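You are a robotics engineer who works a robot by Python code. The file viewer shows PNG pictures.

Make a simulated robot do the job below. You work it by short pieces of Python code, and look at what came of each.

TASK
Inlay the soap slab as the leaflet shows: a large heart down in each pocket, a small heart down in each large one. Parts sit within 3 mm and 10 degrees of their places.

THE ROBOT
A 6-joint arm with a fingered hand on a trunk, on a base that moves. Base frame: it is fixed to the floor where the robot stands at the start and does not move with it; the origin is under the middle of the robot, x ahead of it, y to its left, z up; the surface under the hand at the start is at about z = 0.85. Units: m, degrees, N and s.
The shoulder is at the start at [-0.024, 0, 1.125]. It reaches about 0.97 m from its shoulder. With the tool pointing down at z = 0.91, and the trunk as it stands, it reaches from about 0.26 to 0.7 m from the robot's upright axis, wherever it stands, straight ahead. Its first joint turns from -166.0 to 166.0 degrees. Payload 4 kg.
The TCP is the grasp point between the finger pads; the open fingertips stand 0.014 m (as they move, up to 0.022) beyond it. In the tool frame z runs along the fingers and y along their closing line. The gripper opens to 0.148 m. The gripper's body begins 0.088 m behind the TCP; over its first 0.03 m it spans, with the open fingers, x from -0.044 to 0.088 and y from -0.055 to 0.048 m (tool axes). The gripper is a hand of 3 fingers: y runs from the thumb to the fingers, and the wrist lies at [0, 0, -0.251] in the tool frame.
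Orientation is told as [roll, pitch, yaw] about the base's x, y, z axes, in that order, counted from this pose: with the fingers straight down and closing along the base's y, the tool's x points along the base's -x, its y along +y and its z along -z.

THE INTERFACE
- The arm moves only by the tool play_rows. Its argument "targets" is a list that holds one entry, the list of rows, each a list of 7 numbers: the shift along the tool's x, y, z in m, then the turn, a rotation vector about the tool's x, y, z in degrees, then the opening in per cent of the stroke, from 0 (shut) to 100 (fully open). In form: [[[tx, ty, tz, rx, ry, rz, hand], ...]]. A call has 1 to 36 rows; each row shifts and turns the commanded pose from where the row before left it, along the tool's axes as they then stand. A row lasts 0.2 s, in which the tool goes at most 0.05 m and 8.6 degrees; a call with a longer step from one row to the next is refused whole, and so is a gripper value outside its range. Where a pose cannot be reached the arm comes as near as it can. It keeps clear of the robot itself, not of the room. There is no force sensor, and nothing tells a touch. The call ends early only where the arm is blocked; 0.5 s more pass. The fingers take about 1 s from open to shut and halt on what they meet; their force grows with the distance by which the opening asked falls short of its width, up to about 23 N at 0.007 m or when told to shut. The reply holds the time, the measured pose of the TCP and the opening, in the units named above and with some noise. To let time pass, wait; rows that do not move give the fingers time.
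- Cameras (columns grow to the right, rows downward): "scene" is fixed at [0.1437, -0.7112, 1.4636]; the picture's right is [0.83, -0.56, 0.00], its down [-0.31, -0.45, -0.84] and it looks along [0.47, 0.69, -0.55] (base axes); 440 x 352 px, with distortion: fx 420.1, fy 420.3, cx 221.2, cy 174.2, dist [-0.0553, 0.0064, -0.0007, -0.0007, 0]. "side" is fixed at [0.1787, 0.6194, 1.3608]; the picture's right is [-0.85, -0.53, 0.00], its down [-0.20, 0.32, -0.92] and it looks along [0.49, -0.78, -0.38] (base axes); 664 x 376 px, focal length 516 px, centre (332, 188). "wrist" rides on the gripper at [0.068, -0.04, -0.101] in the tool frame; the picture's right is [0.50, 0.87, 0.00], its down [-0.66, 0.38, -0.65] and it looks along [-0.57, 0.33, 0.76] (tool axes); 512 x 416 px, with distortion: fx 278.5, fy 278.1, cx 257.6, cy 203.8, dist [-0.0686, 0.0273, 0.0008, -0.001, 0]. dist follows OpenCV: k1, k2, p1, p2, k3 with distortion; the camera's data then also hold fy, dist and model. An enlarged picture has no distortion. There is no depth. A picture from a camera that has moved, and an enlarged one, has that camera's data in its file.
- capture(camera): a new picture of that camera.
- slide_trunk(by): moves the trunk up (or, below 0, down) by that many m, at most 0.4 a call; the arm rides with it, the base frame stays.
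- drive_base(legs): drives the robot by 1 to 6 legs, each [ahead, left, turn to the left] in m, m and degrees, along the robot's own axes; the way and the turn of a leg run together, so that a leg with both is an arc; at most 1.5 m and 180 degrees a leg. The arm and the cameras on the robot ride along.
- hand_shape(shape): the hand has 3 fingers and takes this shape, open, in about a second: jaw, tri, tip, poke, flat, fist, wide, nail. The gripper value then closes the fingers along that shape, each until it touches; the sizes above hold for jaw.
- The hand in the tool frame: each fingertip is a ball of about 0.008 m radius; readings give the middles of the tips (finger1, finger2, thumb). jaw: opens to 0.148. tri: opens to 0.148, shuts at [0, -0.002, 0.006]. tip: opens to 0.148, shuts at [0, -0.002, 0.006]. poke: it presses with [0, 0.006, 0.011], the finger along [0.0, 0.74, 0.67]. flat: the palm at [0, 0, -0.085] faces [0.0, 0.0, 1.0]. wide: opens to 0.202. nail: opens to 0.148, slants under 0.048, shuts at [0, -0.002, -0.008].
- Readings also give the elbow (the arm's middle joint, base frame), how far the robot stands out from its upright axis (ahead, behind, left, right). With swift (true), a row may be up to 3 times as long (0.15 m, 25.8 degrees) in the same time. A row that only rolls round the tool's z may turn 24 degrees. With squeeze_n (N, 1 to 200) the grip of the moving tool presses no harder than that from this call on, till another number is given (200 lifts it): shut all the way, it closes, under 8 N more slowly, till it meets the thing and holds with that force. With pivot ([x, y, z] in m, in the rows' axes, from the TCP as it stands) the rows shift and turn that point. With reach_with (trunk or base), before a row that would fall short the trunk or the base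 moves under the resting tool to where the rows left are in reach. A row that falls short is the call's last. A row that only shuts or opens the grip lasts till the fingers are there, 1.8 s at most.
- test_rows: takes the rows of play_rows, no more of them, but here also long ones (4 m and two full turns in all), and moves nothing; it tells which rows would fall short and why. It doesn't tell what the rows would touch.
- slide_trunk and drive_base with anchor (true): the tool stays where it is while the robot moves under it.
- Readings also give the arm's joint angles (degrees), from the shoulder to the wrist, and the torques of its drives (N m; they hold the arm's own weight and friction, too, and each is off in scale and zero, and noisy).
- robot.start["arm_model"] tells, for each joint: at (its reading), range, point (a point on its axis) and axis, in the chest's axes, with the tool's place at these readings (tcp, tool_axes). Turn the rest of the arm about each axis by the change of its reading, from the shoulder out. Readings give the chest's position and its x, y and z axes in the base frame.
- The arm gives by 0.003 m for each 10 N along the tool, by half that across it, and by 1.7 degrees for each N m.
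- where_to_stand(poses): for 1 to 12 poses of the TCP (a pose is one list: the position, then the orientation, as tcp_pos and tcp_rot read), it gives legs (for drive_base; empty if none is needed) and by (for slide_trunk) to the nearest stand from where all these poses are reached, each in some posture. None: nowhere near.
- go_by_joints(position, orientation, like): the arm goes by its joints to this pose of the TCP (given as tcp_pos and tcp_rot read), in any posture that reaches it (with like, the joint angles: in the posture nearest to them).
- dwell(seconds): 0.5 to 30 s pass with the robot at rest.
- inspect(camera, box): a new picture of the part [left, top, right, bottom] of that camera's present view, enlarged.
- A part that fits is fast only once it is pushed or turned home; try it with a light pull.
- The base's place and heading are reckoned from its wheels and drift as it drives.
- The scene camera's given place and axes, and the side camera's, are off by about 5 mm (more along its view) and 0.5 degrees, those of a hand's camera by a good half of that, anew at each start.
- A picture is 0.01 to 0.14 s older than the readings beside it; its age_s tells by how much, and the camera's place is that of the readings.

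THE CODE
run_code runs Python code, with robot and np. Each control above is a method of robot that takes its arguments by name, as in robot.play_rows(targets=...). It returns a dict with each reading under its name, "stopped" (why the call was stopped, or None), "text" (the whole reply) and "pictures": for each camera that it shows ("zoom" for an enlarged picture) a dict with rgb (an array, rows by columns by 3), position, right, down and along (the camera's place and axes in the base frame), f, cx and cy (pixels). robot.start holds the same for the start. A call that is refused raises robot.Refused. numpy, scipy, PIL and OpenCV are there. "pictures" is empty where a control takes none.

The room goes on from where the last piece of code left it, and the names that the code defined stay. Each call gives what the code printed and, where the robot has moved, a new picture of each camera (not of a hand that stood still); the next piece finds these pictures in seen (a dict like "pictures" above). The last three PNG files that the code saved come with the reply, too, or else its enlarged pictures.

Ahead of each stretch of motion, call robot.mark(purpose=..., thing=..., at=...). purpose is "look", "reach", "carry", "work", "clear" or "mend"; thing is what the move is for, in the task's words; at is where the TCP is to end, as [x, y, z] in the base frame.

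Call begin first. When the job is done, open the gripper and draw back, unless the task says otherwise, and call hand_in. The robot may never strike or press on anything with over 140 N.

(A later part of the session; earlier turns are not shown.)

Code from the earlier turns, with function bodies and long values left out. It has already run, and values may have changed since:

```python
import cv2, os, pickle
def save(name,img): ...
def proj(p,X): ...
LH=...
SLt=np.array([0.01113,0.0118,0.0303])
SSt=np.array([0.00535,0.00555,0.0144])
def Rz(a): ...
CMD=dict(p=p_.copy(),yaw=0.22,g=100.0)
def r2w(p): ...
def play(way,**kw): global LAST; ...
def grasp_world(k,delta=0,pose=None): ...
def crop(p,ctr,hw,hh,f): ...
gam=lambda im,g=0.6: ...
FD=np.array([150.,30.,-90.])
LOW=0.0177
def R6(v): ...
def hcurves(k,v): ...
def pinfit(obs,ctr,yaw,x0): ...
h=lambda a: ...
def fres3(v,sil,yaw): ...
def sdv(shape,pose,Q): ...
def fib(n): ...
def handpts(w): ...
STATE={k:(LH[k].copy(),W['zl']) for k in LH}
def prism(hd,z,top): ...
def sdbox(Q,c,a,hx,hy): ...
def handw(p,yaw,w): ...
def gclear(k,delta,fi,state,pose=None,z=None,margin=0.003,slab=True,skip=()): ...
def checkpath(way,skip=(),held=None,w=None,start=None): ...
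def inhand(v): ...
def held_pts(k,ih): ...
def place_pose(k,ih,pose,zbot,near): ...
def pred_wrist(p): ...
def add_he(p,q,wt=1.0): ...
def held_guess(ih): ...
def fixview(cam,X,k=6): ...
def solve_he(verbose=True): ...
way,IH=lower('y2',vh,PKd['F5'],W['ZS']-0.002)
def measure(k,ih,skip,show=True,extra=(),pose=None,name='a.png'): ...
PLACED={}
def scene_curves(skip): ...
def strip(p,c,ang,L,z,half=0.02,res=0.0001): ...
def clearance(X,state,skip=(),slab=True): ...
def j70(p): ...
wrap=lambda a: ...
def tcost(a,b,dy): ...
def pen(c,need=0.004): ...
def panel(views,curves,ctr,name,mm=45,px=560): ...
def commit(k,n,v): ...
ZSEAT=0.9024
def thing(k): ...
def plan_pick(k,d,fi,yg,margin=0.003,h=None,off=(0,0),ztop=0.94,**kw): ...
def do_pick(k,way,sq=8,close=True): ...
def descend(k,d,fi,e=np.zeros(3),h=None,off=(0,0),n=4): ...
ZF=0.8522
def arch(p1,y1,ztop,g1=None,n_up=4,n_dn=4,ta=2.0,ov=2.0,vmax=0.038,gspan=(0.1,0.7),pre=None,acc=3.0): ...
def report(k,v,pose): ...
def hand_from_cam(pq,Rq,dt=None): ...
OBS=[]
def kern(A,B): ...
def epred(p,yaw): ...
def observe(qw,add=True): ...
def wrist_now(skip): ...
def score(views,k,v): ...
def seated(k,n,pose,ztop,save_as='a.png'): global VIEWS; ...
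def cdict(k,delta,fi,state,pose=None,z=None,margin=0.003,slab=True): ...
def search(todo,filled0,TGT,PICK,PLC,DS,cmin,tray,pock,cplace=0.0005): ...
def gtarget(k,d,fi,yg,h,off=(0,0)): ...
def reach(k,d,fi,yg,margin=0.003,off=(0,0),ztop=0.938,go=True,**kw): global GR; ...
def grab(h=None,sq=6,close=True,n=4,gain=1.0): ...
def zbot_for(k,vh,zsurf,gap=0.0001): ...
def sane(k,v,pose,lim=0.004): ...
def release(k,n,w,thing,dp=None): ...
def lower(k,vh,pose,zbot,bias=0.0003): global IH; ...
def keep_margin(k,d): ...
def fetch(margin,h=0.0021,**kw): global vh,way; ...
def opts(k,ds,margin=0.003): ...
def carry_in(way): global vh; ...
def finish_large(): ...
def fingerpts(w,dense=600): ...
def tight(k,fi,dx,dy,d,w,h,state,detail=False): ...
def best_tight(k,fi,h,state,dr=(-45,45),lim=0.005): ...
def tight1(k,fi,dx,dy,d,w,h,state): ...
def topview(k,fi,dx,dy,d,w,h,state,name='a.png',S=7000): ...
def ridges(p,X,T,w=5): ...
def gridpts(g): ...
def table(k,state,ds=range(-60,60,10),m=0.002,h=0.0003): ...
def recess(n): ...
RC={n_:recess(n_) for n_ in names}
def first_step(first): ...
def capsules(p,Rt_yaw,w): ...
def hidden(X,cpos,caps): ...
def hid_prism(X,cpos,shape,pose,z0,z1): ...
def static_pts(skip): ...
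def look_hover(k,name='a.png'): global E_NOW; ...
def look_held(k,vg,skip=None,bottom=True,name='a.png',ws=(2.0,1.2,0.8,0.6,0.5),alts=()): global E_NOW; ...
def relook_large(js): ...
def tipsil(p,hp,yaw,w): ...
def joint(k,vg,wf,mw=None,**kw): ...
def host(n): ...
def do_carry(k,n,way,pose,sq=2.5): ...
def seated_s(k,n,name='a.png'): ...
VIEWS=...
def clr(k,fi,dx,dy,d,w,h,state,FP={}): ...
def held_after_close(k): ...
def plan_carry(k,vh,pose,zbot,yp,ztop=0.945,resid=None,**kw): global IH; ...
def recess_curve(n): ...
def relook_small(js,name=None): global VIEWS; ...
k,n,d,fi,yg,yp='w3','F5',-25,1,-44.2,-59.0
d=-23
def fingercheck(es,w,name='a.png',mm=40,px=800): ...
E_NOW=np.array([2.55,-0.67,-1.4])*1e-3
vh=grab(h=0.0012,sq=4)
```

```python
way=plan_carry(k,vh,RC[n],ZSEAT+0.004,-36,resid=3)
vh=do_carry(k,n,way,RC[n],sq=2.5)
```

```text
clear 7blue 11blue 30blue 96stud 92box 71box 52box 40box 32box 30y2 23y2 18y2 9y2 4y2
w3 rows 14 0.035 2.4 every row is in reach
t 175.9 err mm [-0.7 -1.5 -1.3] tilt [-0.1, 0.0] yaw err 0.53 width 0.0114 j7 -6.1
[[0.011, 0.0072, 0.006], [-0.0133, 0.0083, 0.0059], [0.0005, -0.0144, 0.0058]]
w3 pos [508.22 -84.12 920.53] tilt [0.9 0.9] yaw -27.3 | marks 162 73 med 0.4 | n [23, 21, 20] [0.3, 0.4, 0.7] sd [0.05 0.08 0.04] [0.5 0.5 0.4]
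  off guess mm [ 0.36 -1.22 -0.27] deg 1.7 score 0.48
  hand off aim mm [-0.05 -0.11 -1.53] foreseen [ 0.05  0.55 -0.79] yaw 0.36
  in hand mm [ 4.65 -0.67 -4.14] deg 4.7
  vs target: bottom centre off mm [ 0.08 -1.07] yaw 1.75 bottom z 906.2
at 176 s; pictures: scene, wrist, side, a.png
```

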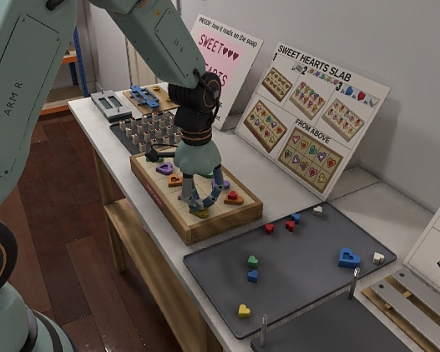

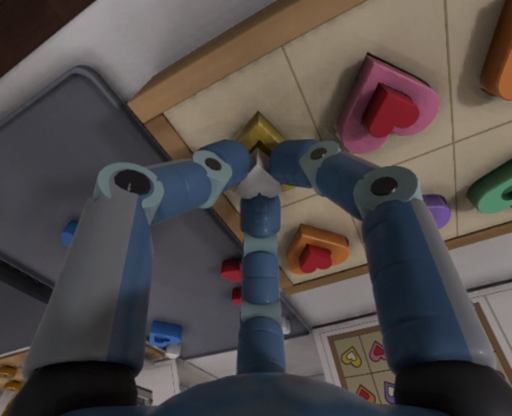

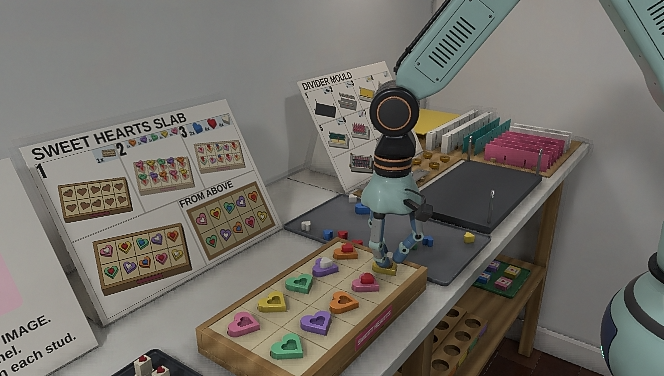

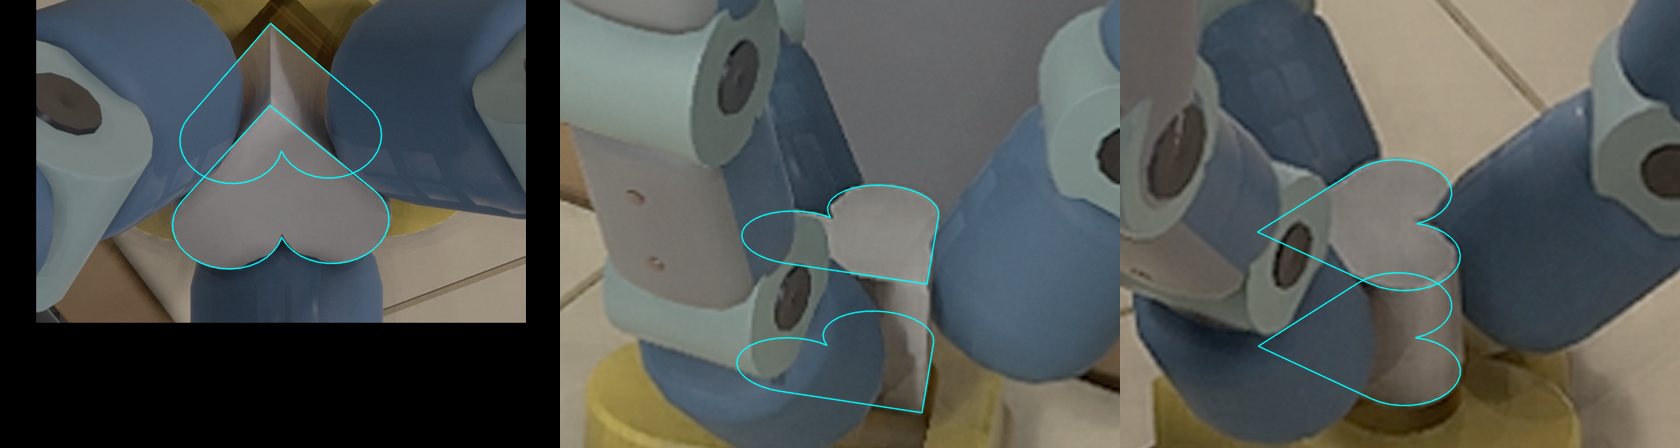

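```python
def lower(k,vh,pose,zbot,bias=0.0):
    global IH
    IH=inhand(vh); p1,y1=place_pose(k,IH,pose,zbot,CMD['yaw']); p0=CMD['p'].copy(); y0=CMD['yaw']
    rad=p1[:2]-[0.075,-0.223]; rad/=np.linalg.norm(rad); tan=np.array([-rad[1],rad[0]]); ct=(p1-p0)[:2]@tan
    p1[:2]+=-bias*rad+(0.0002*tan if ct<0 else 0)
    print('correction mm',((p1-p0)*1e3).round(2),'deg',round(y1-y0,2),'tangential',round(ct*1e3,2))
    if abs(y1-y0)>4: fx=[0.3,0.75,1,1,1]; fz=[0.05,0.2,0.45,0.8,1]
    else: fx=[0.8,1,1]; fz=[0.2,0.6,1.0]
    way=[(np.r_[p0[:2]+(p1-p0)[:2]*a,p0[2]+(p1-p0)[2]*b],y0+(y1-y0)*a,CMD['g']) for a,b in zip(fx,fz)]
    robot.mark(purpose='carry',thing=thing(k),at=[float(a) for a in p1])
    r=play(way+[way[-1]]); print(r['fingertips'])
    v=look_held(k,held_guess(IH),[k,n],bottom=False); report(k,v,pose)
    panel(VIEWS,[],np.r_[pose[:2],ZSEAT+0.005],'b.png',mm=22); return v
vh=lower(k,vh,RC[n],ZSEAT+0.0002)
```

```text
correction mm [-0.04  1.09 -3.6 ] deg -1.75 tangential 1.04
t 177.0 err mm [-0.8 -2.3 -1.3] tilt [-0.1, -0.1] yaw err 0.28 width 0.0114 j7 -4.1
[[0.011, 0.0072, 0.006], [-0.0133, 0.0083, 0.0059], [0.0005, -0.0144, 0.0058]]
w3 pos [507.46 -83.44 917.48] tilt [0.3 0.1] yaw -29.0 | marks 156 59 med 0.5 | n [11, 22, 15] [0.7, 0.2, 0.3] sd [0.05 0.09 0.04] [0.6 0.6 0.4]
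  off guess mm [-0.62 -0.31  0.55] deg 0.0 score 0.57
  hand off aim mm [-0.56 -0.48 -1.  ] foreseen [ 0.03  0.46 -0.9 ] yaw 0.28
  in hand mm [ 4.53 -0.69 -4.13] deg 4.8
  vs target: bottom centre off mm [-0.43 -0.46] yaw 0.02 bottom z 903.09
at 177 s; pictures: scene, wrist, side, a.png, b.png
```

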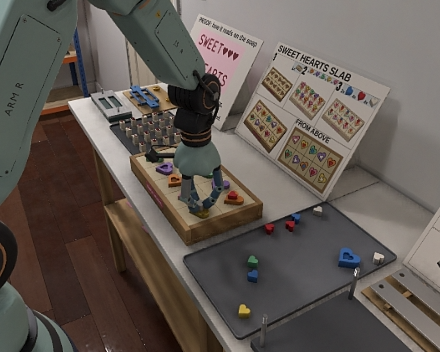

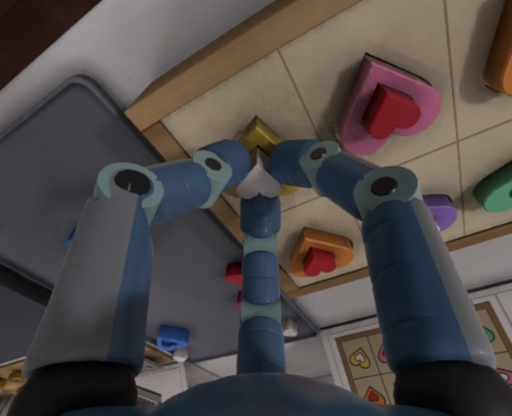

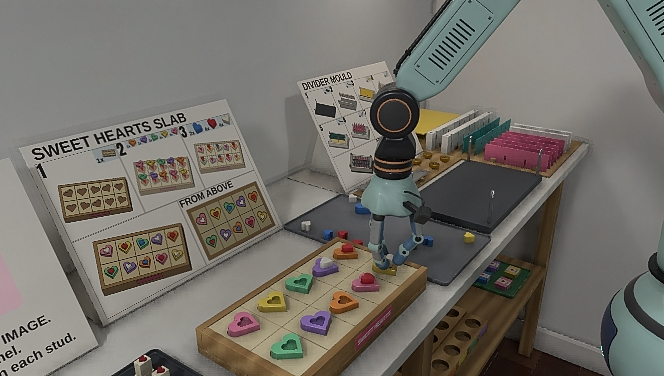

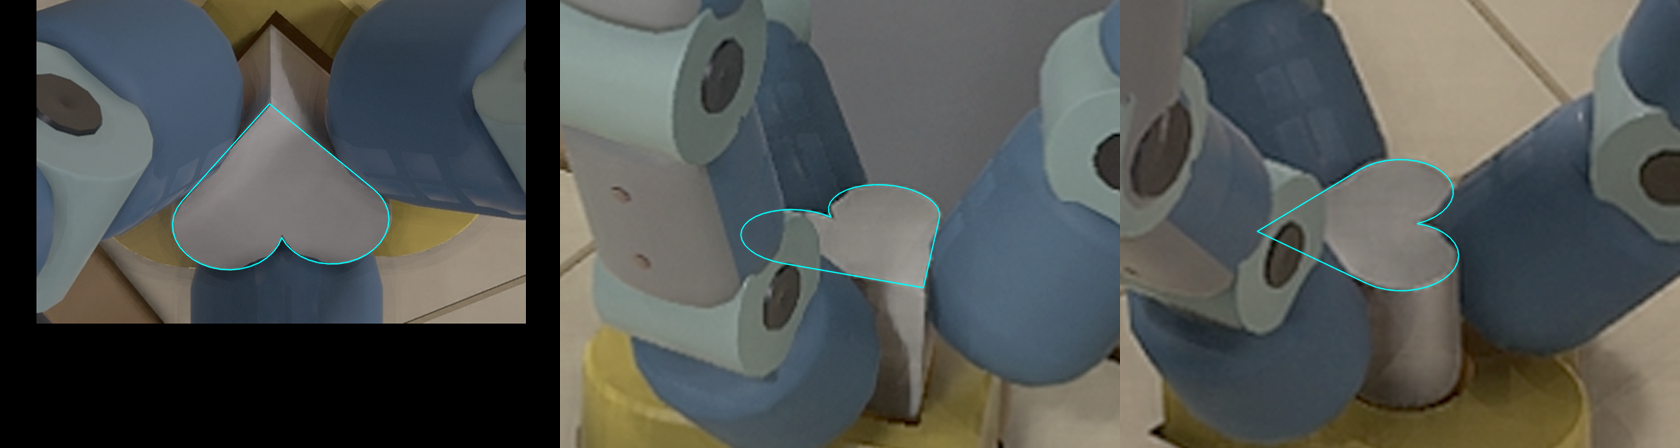

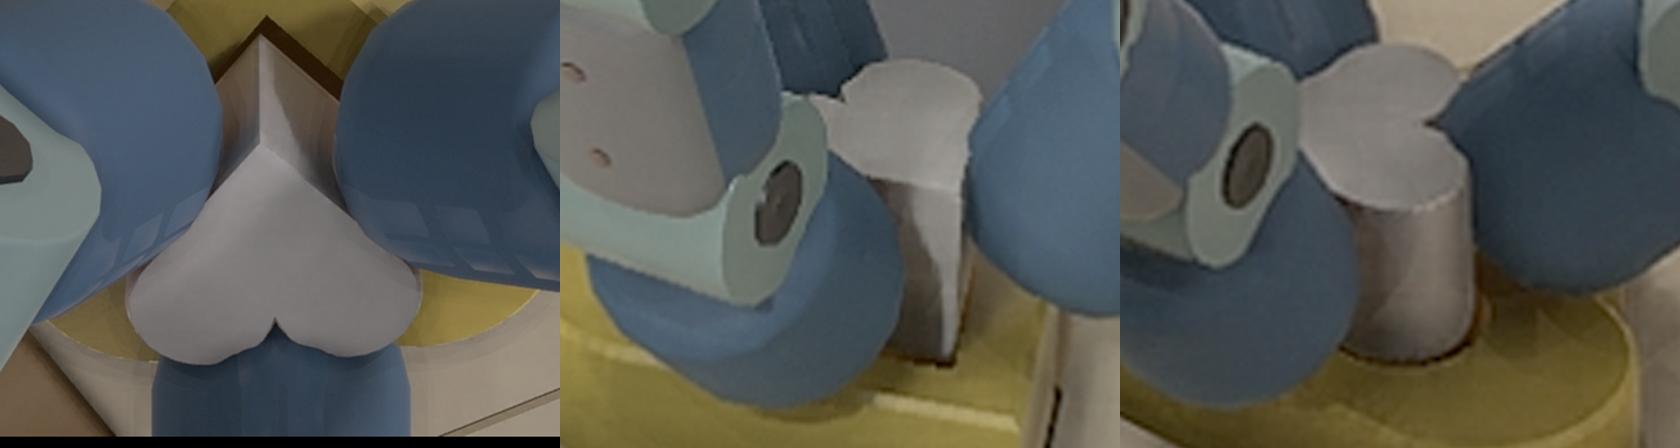

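```python
for d_ in (0,5,8,10,12,15,20):
    print(d_,tight1('b2',0,0,0,d_,0.0225,0.001,STATE))
release(k,n,0.0225,thing(k),dp=[0.0003,0.0004,-0.0012])
v=seated_s(k,n)
```

```text
0 {'gs': 0.6, 'b2': 2.9}
5 {'gs': 2.2, 'b2': 2.7}
8 {'gs': 3.4, 'b2': 2.5}
10 {'gs': 4.3, 'b2': 2.4}
12 {'gs': 5.2, 'b2': 2.2}
15 {'b2': 2.1}
20 {'b2': 1.7}
t 178.3 err mm [-1.3 -0.6 -1.7] tilt [0.0, 0.0] yaw err 0.38 width 0.0202 j7 -4.1
[[0.0159, 0.0093, 0.0053], [-0.0175, 0.0099, 0.0063], [0.0002, -0.0197, 0.0063]]
w3 pos [507.97 -83.03 911.51] tilt [-0.3  0.2] yaw -29.4 | marks 177 73 med 0.5 | n [23, 29, 22] [0.4, 0.2, 0.4] sd [0.04 0.06 0.03] [0.4 0.4 0.3]
  off place mm [ 0.11 -0.13  0.11] deg -0.4 score 0.78
at 178 s; pictures: scene, wrist, side, a.png
```

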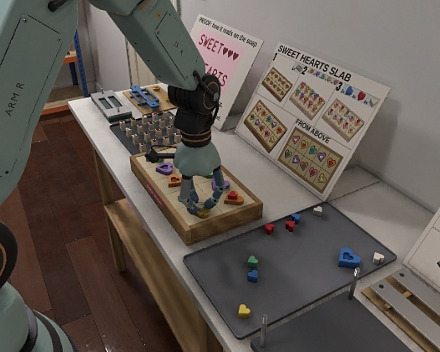

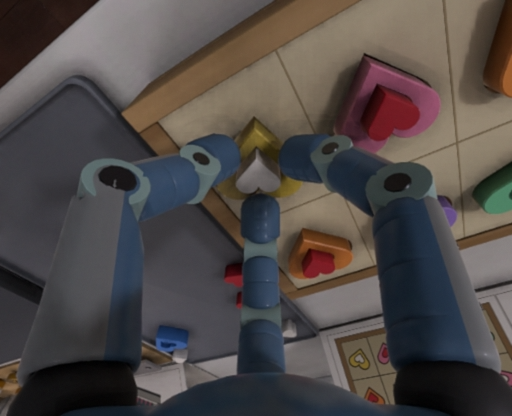

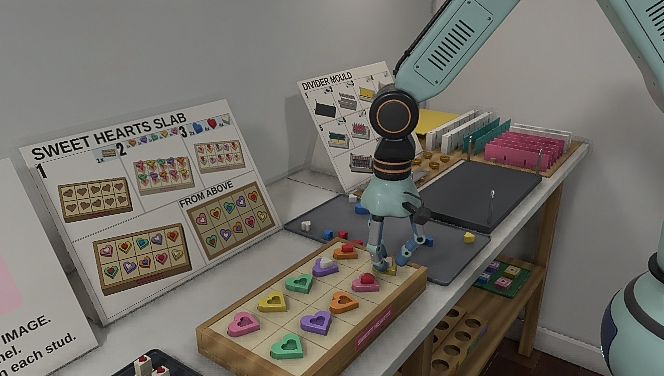

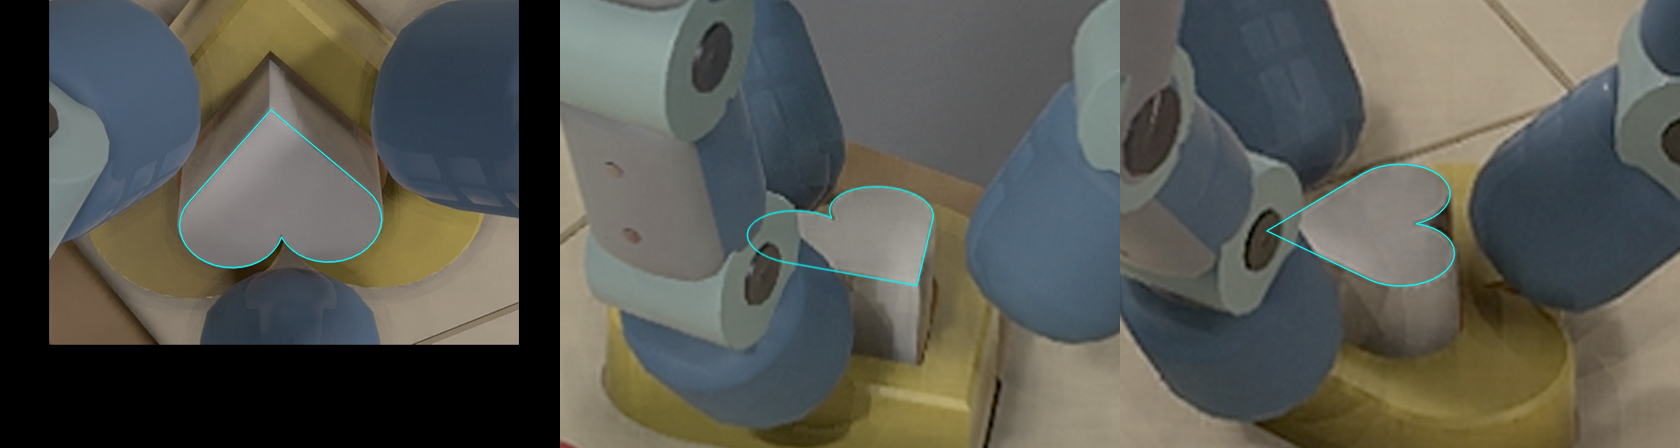

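```python
commit(k,n,v)
k,n,d,fi,yg,yp='b2','B3',10,0,-50.5,-178.8
v=reach(k,d,fi,yg,margin=keep_margin(k,d),ztop=0.945)
relook_large(['g2']); fingercheck([E_NOW],CMD['g']*0.00148,'b.png')
```

```text
clear 3w3 7w3 13w3 15w3 21w3 36box 52box 73box 27b2 15b2 11b2
b2 rows 11 0.035 2.3 every row is in reach
t 181.1 err mm [-0.7 -2.1  0. ] tilt [0.2, 0.2] yaw err 0.1 width 0.0208 j7 -48.1
[[0.0167, 0.0097, 0.0058], [-0.0175, 0.0099, 0.0063], [0.0002, -0.0197, 0.0063]]
b2 pos [ 507.18 -272.34  867.1 ] tilt [ 0. -0.] yaw 89.1 | marks 32 0 med 0.3 | n [26, 23, 17] [0.3, 0.4, 0.2] sd [0.04 0.07 0.05] [0.1 0.1 0.3]
  heart off its known place mm [ 0.05 -0.21 -0.1 ] deg -0.4
  hand off aim mm [ 0.63 -2.27 -0.38] foreseen [ 0.66 -1.13 -0.77] yaw -0.02
  tips above floor mm 22.39
g2 B3 moved [ 0.   -0.    0.07] 0.0 vs pocket [0.49 0.19] 0.5 [0.9, 0.91]
at 181 s; pictures: scene, wrist, side, a.png, b.png
```

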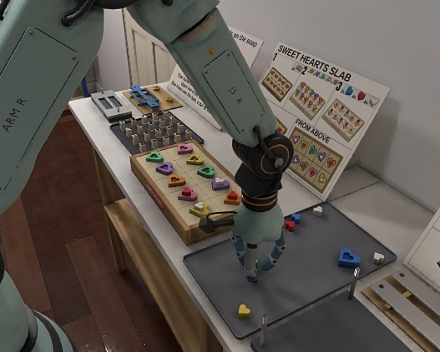

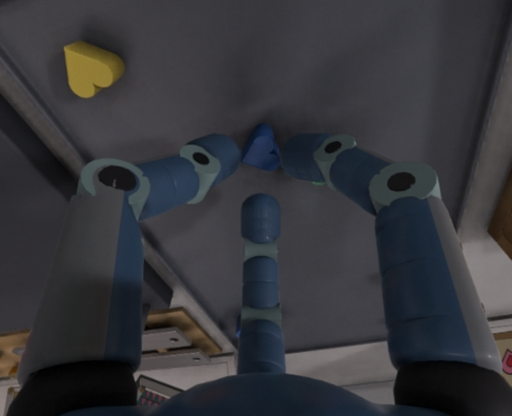

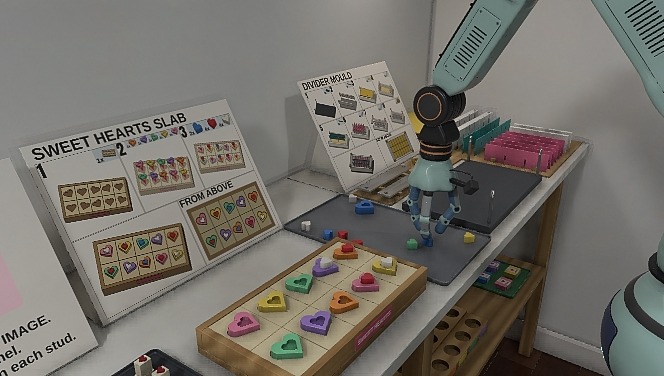

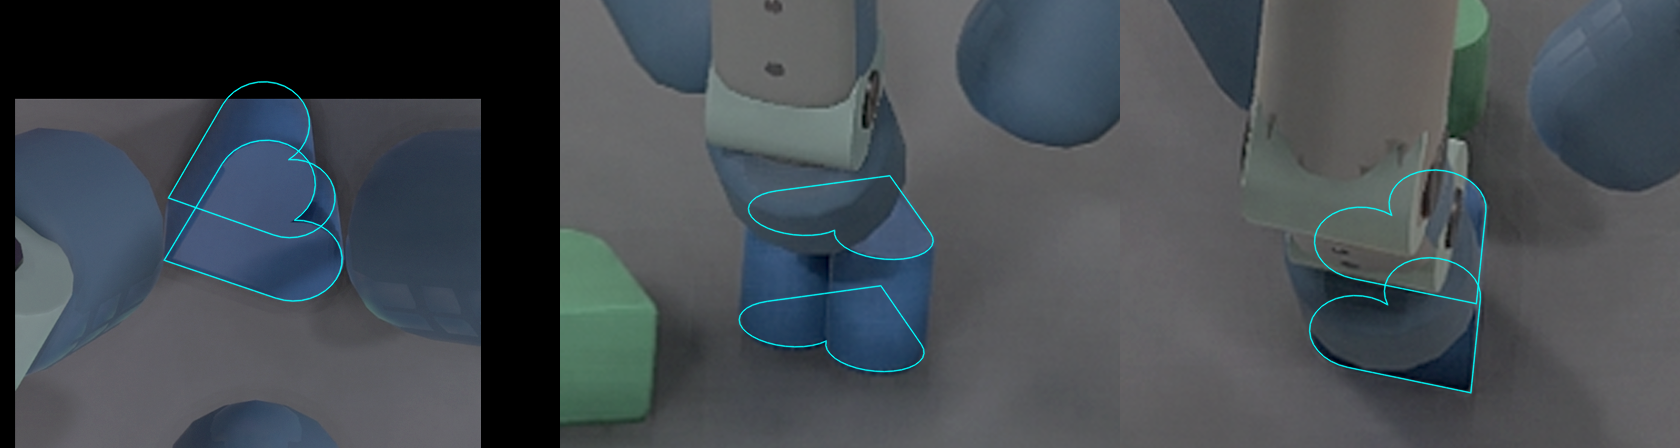

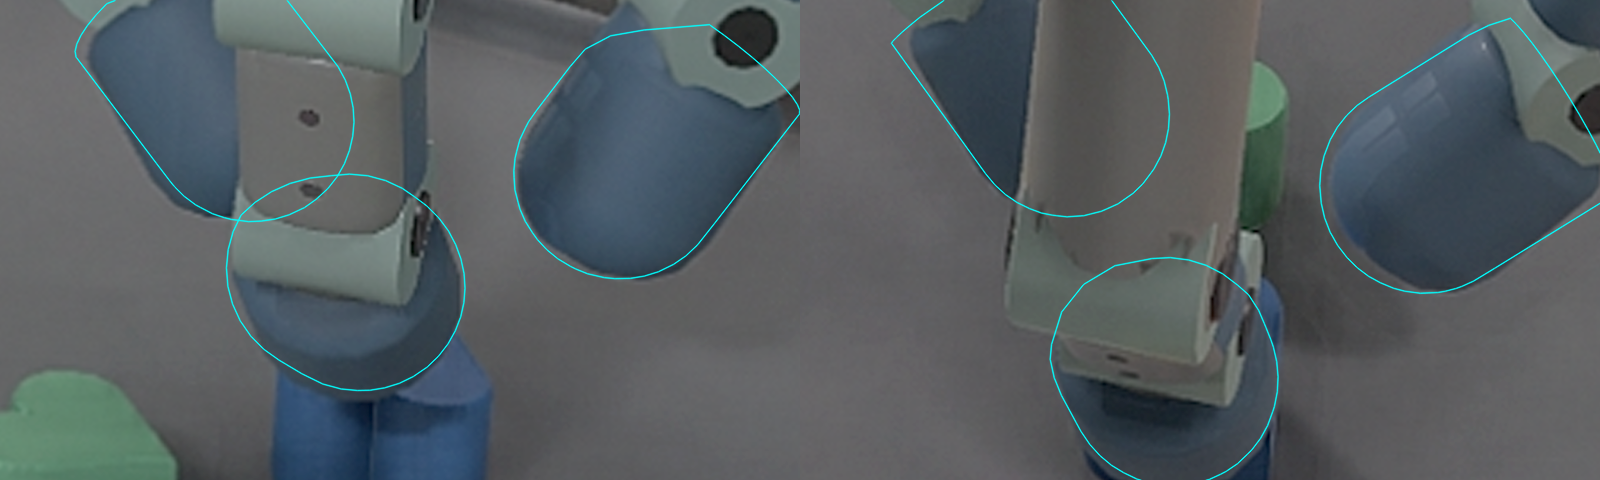

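```python
vh=grab(h=0.0014,sq=4)
```

```text
descend by [  0.1   0.9 -21. ] -0.4
clear 8b2 4b2 2b2 2b2
t 183.1 err mm [ 0.1 -1.9 -1.7] tilt [0.2, 0.2] yaw err 0.17 width 0.0145 j7 -47.6
[[0.0124, 0.0076, 0.006], [-0.0121, 0.0066, 0.0056], [0.0006, -0.0139, 0.0046]]
b2 pos [ 507.45 -272.    867.78] tilt [-1.1 -2.6] yaw 99.5 | marks 17 0 med 0.2 | n [31, 14, 11] [0.2, 0.7, 0.4] sd [0.07 0.07 0.08] [0.5 0.5 0.4]
  off guess mm [0.28 0.34 0.08] deg 10.4 score 0.65
  hand off aim mm [ 0.88 -2.54 -1.39] foreseen [ 0.65 -1.27 -0.72] yaw -0.07
  in hand mm [ 3.45  0.2  -2.51] deg 0.4
at 183 s; pictures: scene, wrist, side, a.png
```

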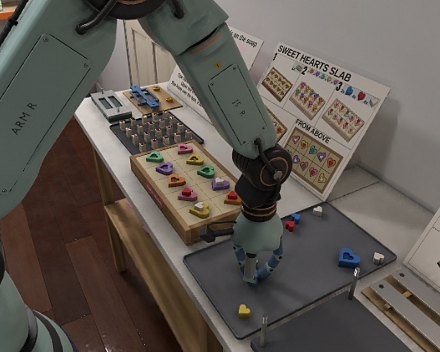

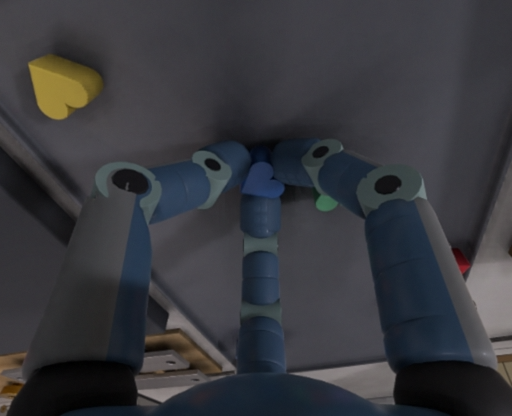

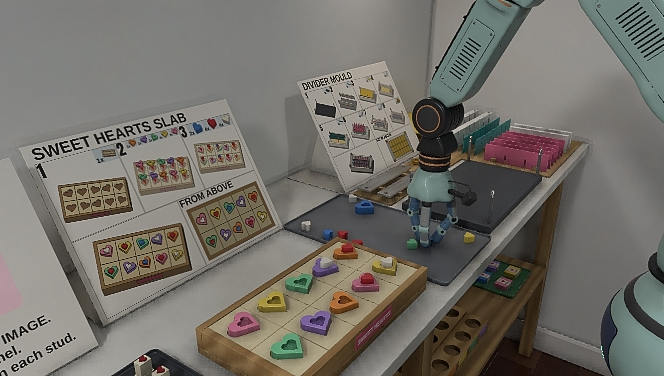

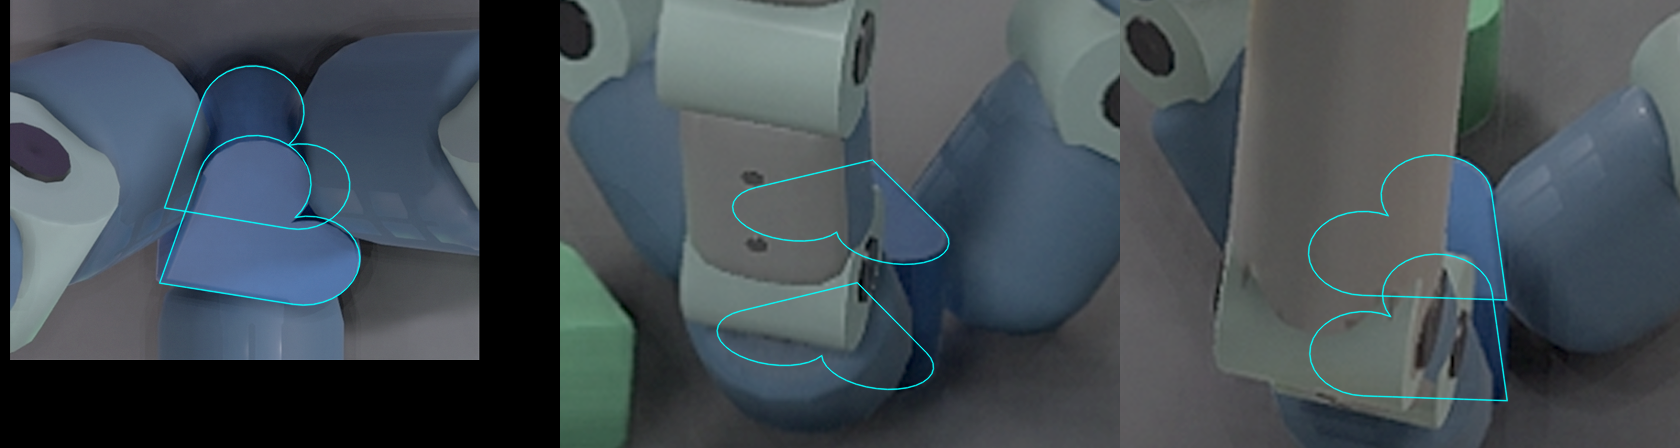

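```python
vh[3:5]*=0.4
way=plan_carry(k,vh,RC[n],ZSEAT+0.0045,yp)
vh=do_carry(k,n,way,RC[n],sq=2.5)
```

```text
clear 5gs 14gs 85rim 98rim 86box 70box 56box 45box 36box 32box 25r4 17r4 15r4 16r4 18w2 15w2 15w2 16w2 24w2 19g2 9g2 4g2
b2 rows 22 0.026 7.9 every row is in reach
t 187.8 err mm [-2.7 -0.2  0.1] tilt [0.1, 0.0] yaw err 0.14 width 0.0139 j7 119.2
[[0.0123, 0.0075, 0.0058], [-0.0121, 0.0072, 0.0057], [0.0006, -0.0139, 0.0046]]
b2 pos [601.3   39.51 922.07] tilt [ 0.2 -0.1] yaw -29.5 | marks 286 125 med 0.8 | n [27, 15, 25] [0.4, 1.4, 0.9] sd [0.07 0.05 0.04] [0.3 0.6 0.4]
  off guess mm [-0.66 -0.3   0.81] deg -0.7 score 0.67
  hand off aim mm [-0.24  1.57  0.32] foreseen [ 0.19  1.45 -0.69] yaw 0.07
  in hand mm [ 3.45 -0.28 -2.72] deg -0.3
  vs target: bottom centre off mm [-0.37 -0.07] yaw -0.7 bottom z 907.67
at 188 s; pictures: scene, wrist, side, a.png
```

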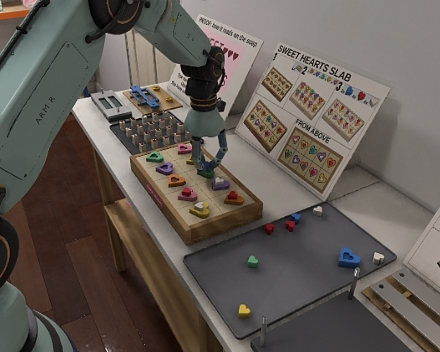

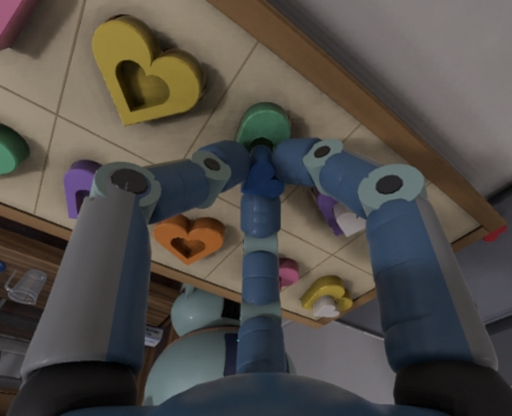

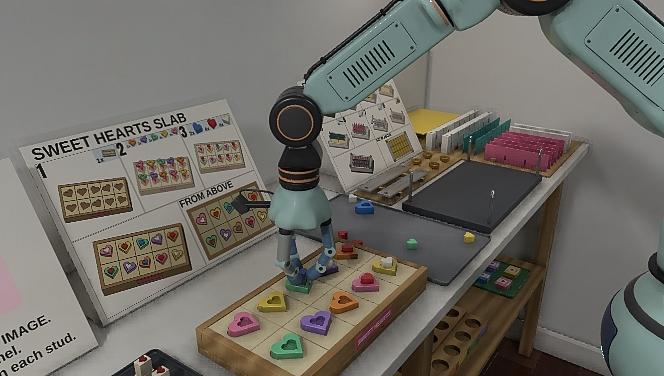

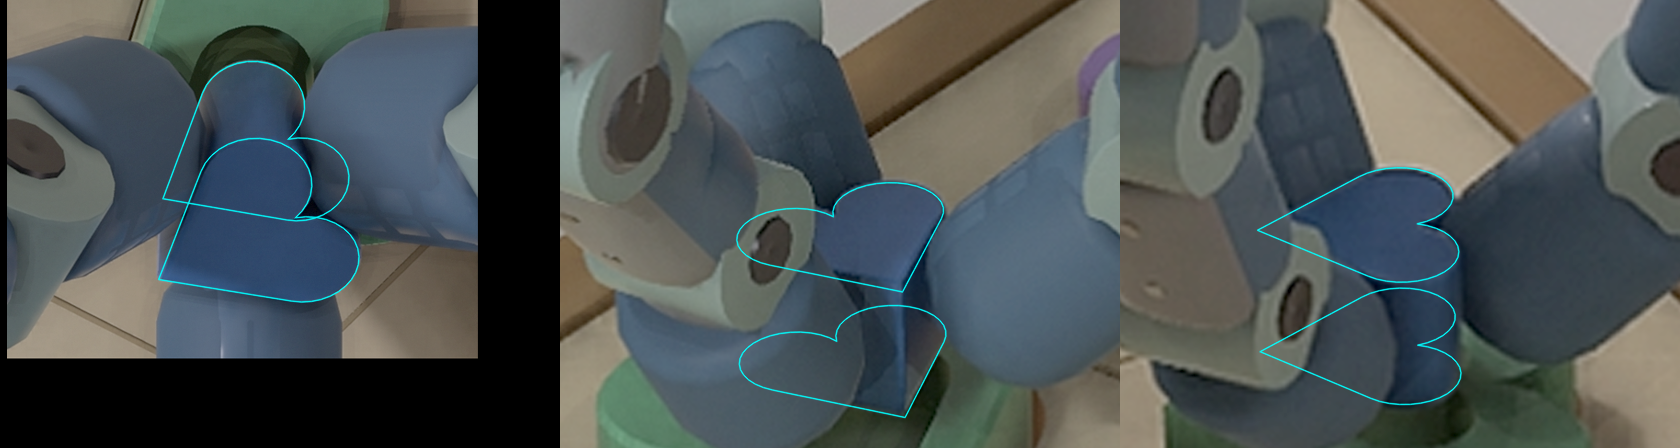

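```python
vh=lower(k,vh,RC[n],ZSEAT+0.0008,bias=0.0002)
```

```text
correction mm [ 0.12  0.16 -4.47] deg 0.7 tangential -0.11
t 188.7 err mm [-1.2  0.5 -0.5] tilt [0.1, -0.1] yaw err 0.04 width 0.0139 j7 118.7
[[0.0123, 0.0075, 0.0058], [-0.0121, 0.0072, 0.0057], [0.0006, -0.0139, 0.0046]]
b2 pos [601.86  40.27 917.25] tilt [ 0.7 -0.2] yaw -29.0 | marks 283 118 med 0.8 | n [24, 11, 21] [0.3, 0.5, 0.8] sd [0.06 0.05 0.04] [0.3 0.6 0.4]
  off guess mm [ 0.43  0.56 -0.35] deg -0.2 score 0.83
  hand off aim mm [ 0.17  2.14 -0.07] foreseen [ 0.11  1.47 -0.5 ] yaw -0.04
  in hand mm [ 3.45 -0.28 -2.67] deg -0.6
  vs target: bottom centre off mm [0.2  0.77] yaw -0.24 bottom z 902.86
at 189 s; pictures: scene, wrist, side, a.png, b.png
```

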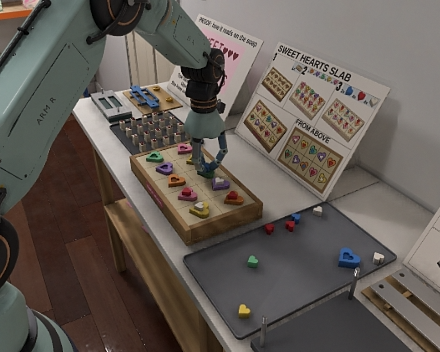

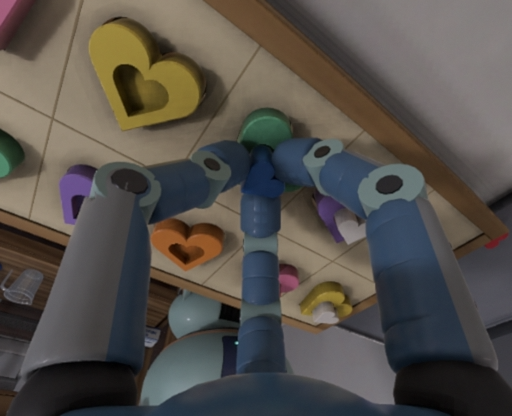

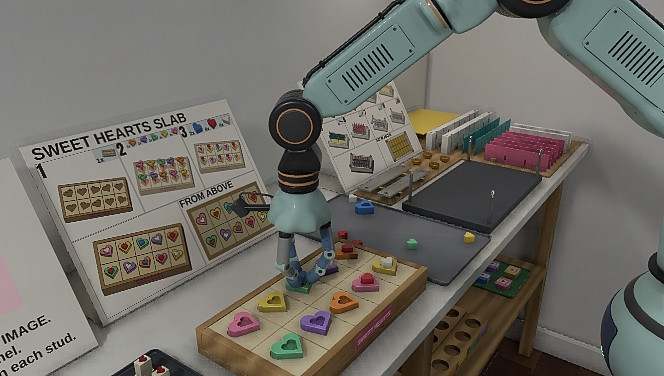

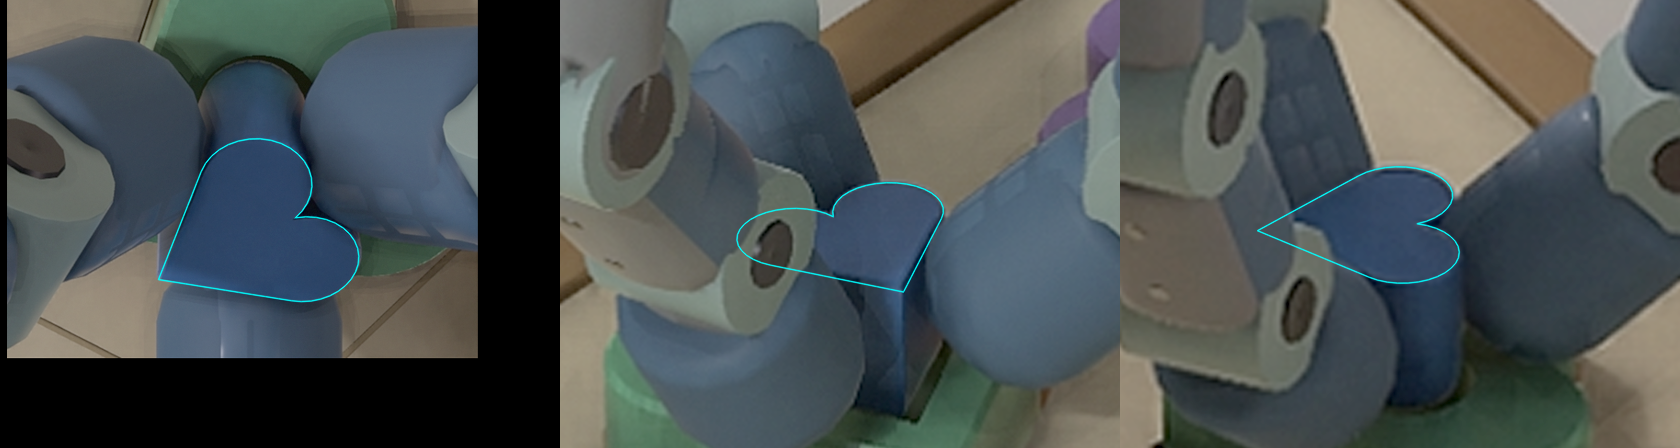

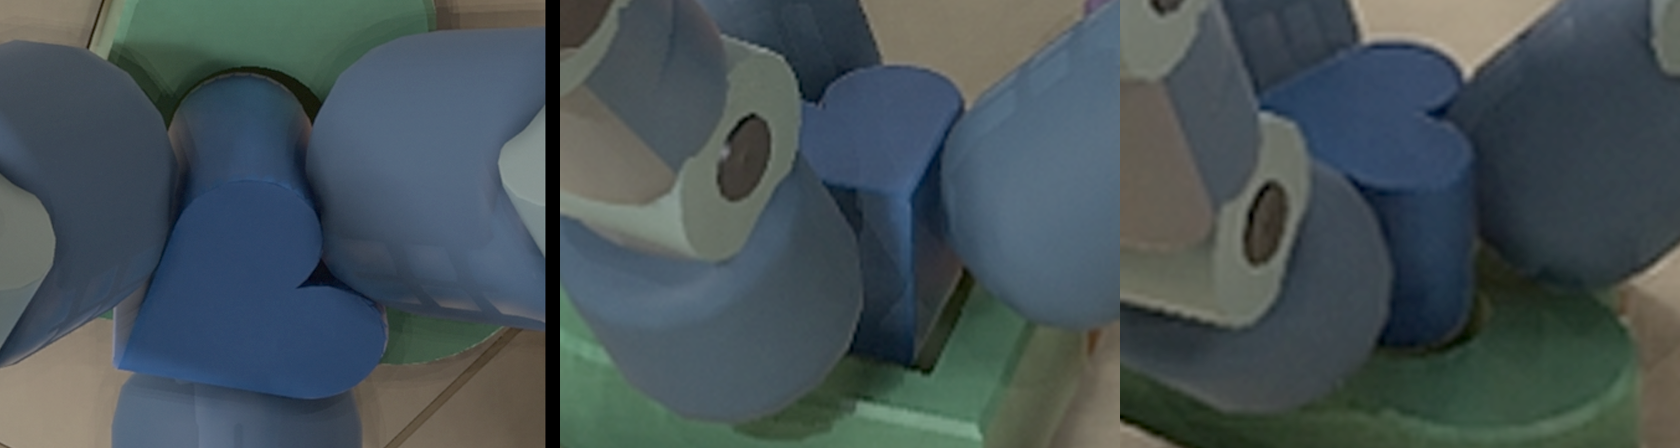

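```python
def clr2(k,fi,dx,dy,d,w,h,state,FP={},GC={}):
    key=round(w,5)
    if key not in FP: FP[key]=np.vstack(fingerpts(w,dense=400))
    kk=(k,d,tuple(state[k][0]))
    if kk not in GC: GC[kk]=grasp_world(k,d,state[k][0])
    xy,th,wd=GC[kk]; p=np.r_[xy+[dx,dy],ZF+h+LOW]; X=FP[key]@Rz(th-FD[fi]).T+p; X=X[X[:,2]<0.876]; Q=X[:,:2]; z=X[:,2]; res={}
    for j,(po,top) in state.items():
        if np.linalg.norm(po[:2]-xy)<0.075 and j not in PLACED: res[j]=prism(sdv(SLt if j in LH else SSt,po,Q),z,top).min()
    tr=sdbox(Q,np.array([0.6045,-0.2727]),np.radians(-4.3),0.1925,0.1115); res['rim']=prism(-(tr+0.0031),z,0.8577).min()
    return res
def search(k,fi,ds,state,h=0.0012,rs=(0,0.002,0.004),ws=(0.0215,0.024,0.027,0.030,0.033)):
    for d_ in ds:
        for r_ in rs:
            best=None
            for a in (np.arange(0,360,30) if r_ else [0]):
                dx,dy=r_*np.cos(np.radians(a)),r_*np.sin(np.radians(a))
                for w in ws:
                    c=clr2(k,fi,dx,dy,d_,w,h,state); m=min(c.values())
                    if best is None or m>best[0]+1.5e-4: best=(m,a,w,c,dx,dy)
            cc=clr2(k,fi,best[4],best[5],d_,0.016,h,state); cc.pop(k)
            print(d_,r_,'min',round(best[0]*1e3,1),'dir',best[1],'w',best[2],{j:round(x*1e3,1) for j,x in best[3].items() if x<0.007},'shut',round(min(cc.values())*1e3,1))
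st={j:x for j,x in STATE.items() if j!='b2'}
search('r1',1,(0,10,15,20,25,30,40),st)
```

```text
0 0 min -1.7 dir 0 w 0.0215 {'b1': np.float64(-1.7), 'r1': np.float64(2.4), 'r2': np.float64(4.6), 'rim': np.float64(4.9)} shut -1.2
0 0.002 min -0.1 dir 150 w 0.0215 {'b1': np.float64(-0.1), 'r1': np.float64(0.5), 'r2': np.float64(3.2), 'rim': np.float64(4.2)} shut 0.5
0 0.004 min 1.3 dir 150 w 0.027 {'b1': np.float64(1.3), 'r1': np.float64(1.4), 'r2': np.float64(1.7), 'rim': np.float64(1.4)} shut 2.2
10 0 min 2.3 dir 0 w 0.024 {'b1': np.float64(2.5), 'r1': np.float64(3.2), 'rim': np.float64(2.3)} shut 2.8
10 0.002 min 2.5 dir 240 w 0.027 {'b1': np.float64(2.8), 'r1': np.float64(3.5), 'rim': np.float64(2.5)} shut 3.6
10 0.004 min 2.8 dir 240 w 0.03 {'b1': np.float64(3.2), 'r1': np.float64(3.0), 'rim': np.float64(2.8)} shut 4.3
15 0 min 1.8 dir 0 w 0.024 {'b1': np.float64(4.8), 'r1': np.float64(2.9), 'rim': np.float64(1.8)} shut 4.9
15 0.002 min 2.1 dir 210 w 0.024 {'b1': np.float64(6.2), 'r1': np.float64(2.1), 'rim': np.float64(2.9)} shut 5.8
15 0.004 min 2.5 dir 270 w 0.03 {'b1': np.float64(3.8), 'r1': np.float64(3.1), 'rim': np.float64(2.5)} shut 4.5
20 0 min 1.5 dir 0 w 0.024 {'b1': np.float64(6.0), 'r1': np.float64(2.5), 'rim': np.float64(1.5)} shut 4.7
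20 0.002 min 1.9 dir 210 w 0.024 {'r1': np.float64(1.9), 'rim': np.float64(2.5)} shut 5.5
20 0.004 min 2.4 dir 300 w 0.027 {'b1': np.float64(4.5), 'r1': np.float64(2.4), 'rim': np.float64(2.9)} shut 4.6
25 0 min 1.4 dir 0 w 0.024 {'b1': np.float64(4.3), 'r1': np.float64(2.1), 'rim': np.float64(1.4)} shut 3.9
25 0.002 min 1.8 dir 270 w 0.027 {'b1': np.float64(6.6), 'r1': np.float64(2.5), 'rim': np.float64(1.8)} shut 5.5
25 0.004 min 2.0 dir 210 w 0.027 {'r1': np.float64(2.1), 'rim': np.float64(2.0)} shut 6.4
30 0 min 1.5 dir 0 w 0.024 {'b1': np.float64(2.7), 'r1': np.float64(1.7), 'rim': np.float64(1.5)} shut 2.4
30 0.002 min 2.0 dir 270 w 0.027 {'b1': np.float64(4.8), 'r1': np.float64(2.1), 'rim': np.float64(2.0)} shut 4.2
30 0.004 min 2.1 dir 210 w 0.027 {'b1': np.float64(6.0), 'r1': np.float64(2.1), 'rim': np.float64(2.2)} shut 5.8
40 0 min -0.4 dir 0 w 0.03 {'b1': np.float64(-0.4), 'r1': np.float64(3.8), 'rim': np.float64(0.2)} shut -0.8
40 0.002 min 1.5 dir 240 w 0.03 {'b1': np.float64(1.5), 'r1': np.float64(3.1), 'rim': np.float64(1.6)} shut 1.2
40 0.004 min 2.2 dir 270 w 0.033 {'b1': np.float64(4.0), 'r1': np.float64(2.2), 'rim': np.float64(2.3)} shut 3.0
at 189 s; pictures: none, as the robot has not moved
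```

```python
print({j:round(x*1e3,1) for j,x in clr2('r1',1,-0.0008,-0.0013,11,0.026,0.002,st).items()})
release(k,n,0.026,thing(k),dp=[0.0,-0.0006,0.0])
v=seated_s(k,n)
```

```text
{'b1': np.float64(3.3), 'r1': np.float64(3.4), 'r2': np.float64(10.8), 'rim': np.float64(2.8)}
t 190.1 err mm [-1.2  1.1 -0.3] tilt [0.1, -0.1] yaw err 0.04 width 0.0256 j7 118.7
[[0.0188, 0.0109, 0.0055], [-0.0184, 0.0104, 0.0061], [-0.0004, -0.0213, 0.006]]
b2 pos [601.76  39.61 911.44] tilt [-0.1 -0.5] yaw -25.9 | marks 316 120 med 0.8 | n [22, 15, 23] [0.2, 0.2, 0.3] sd [0.06 0.05 0.03] [0.3 0.5 0.3]
  off place mm [ 0.05 -0.06  0.04] deg 2.9 score 0.74
at 190 s; pictures: scene, wrist, side, a.png
```

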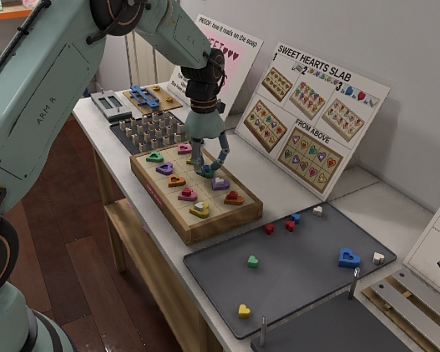

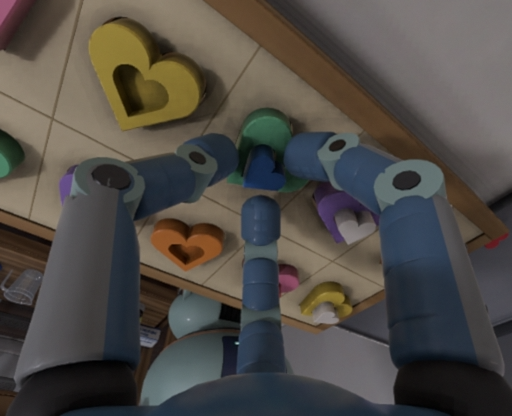

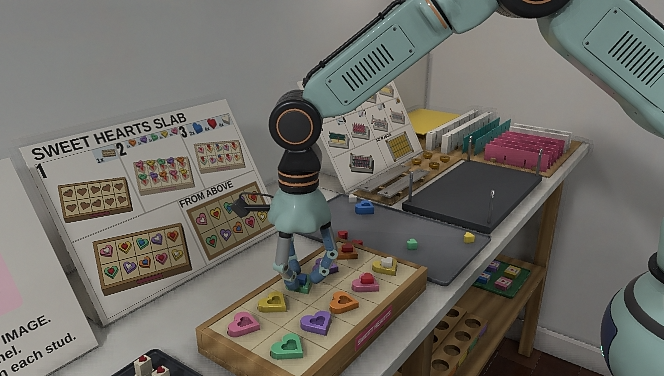

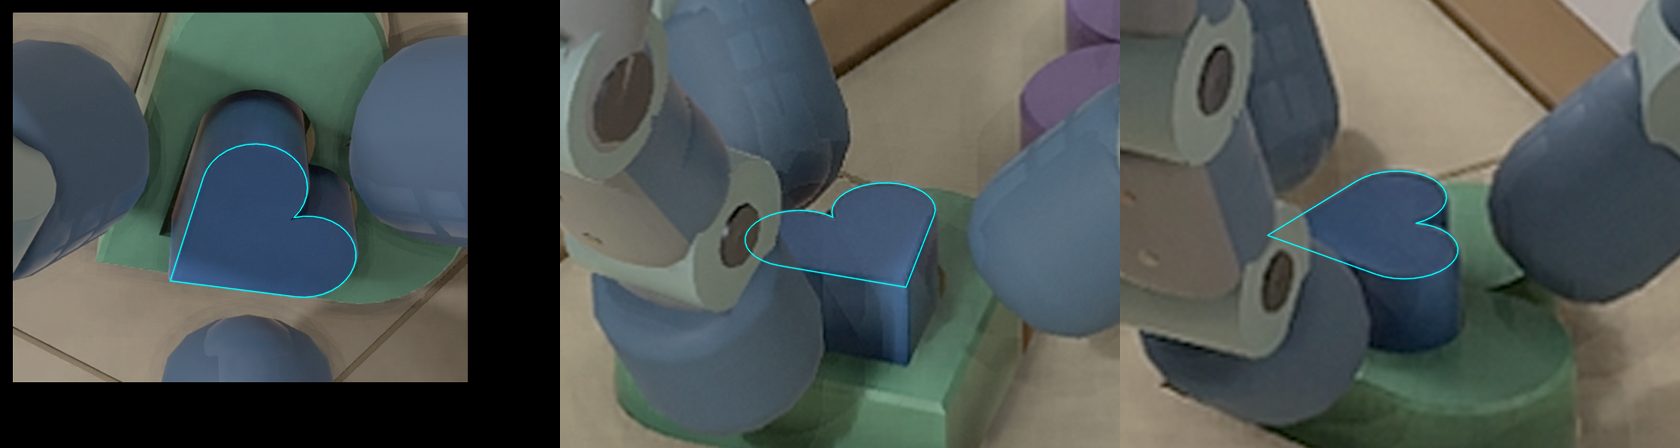

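```python
commit(k,n,v)
k,n,d,fi,yg,yp='r1','B2',11,1,-198.5,-34.5
way=reach(k,d,fi,yg,margin=keep_margin(k,d),off=(-0.0008,-0.0013),ztop=0.945,go=False)
```

```text
clear 3g2 7b2 12b2 15w2 15w2 18r4 20r4 29box 27box 26r1 16r1 11r1
r1 rows 12 0.038 3.0 every row is in reach
at 190 s; pictures: scene, wrist, side
```

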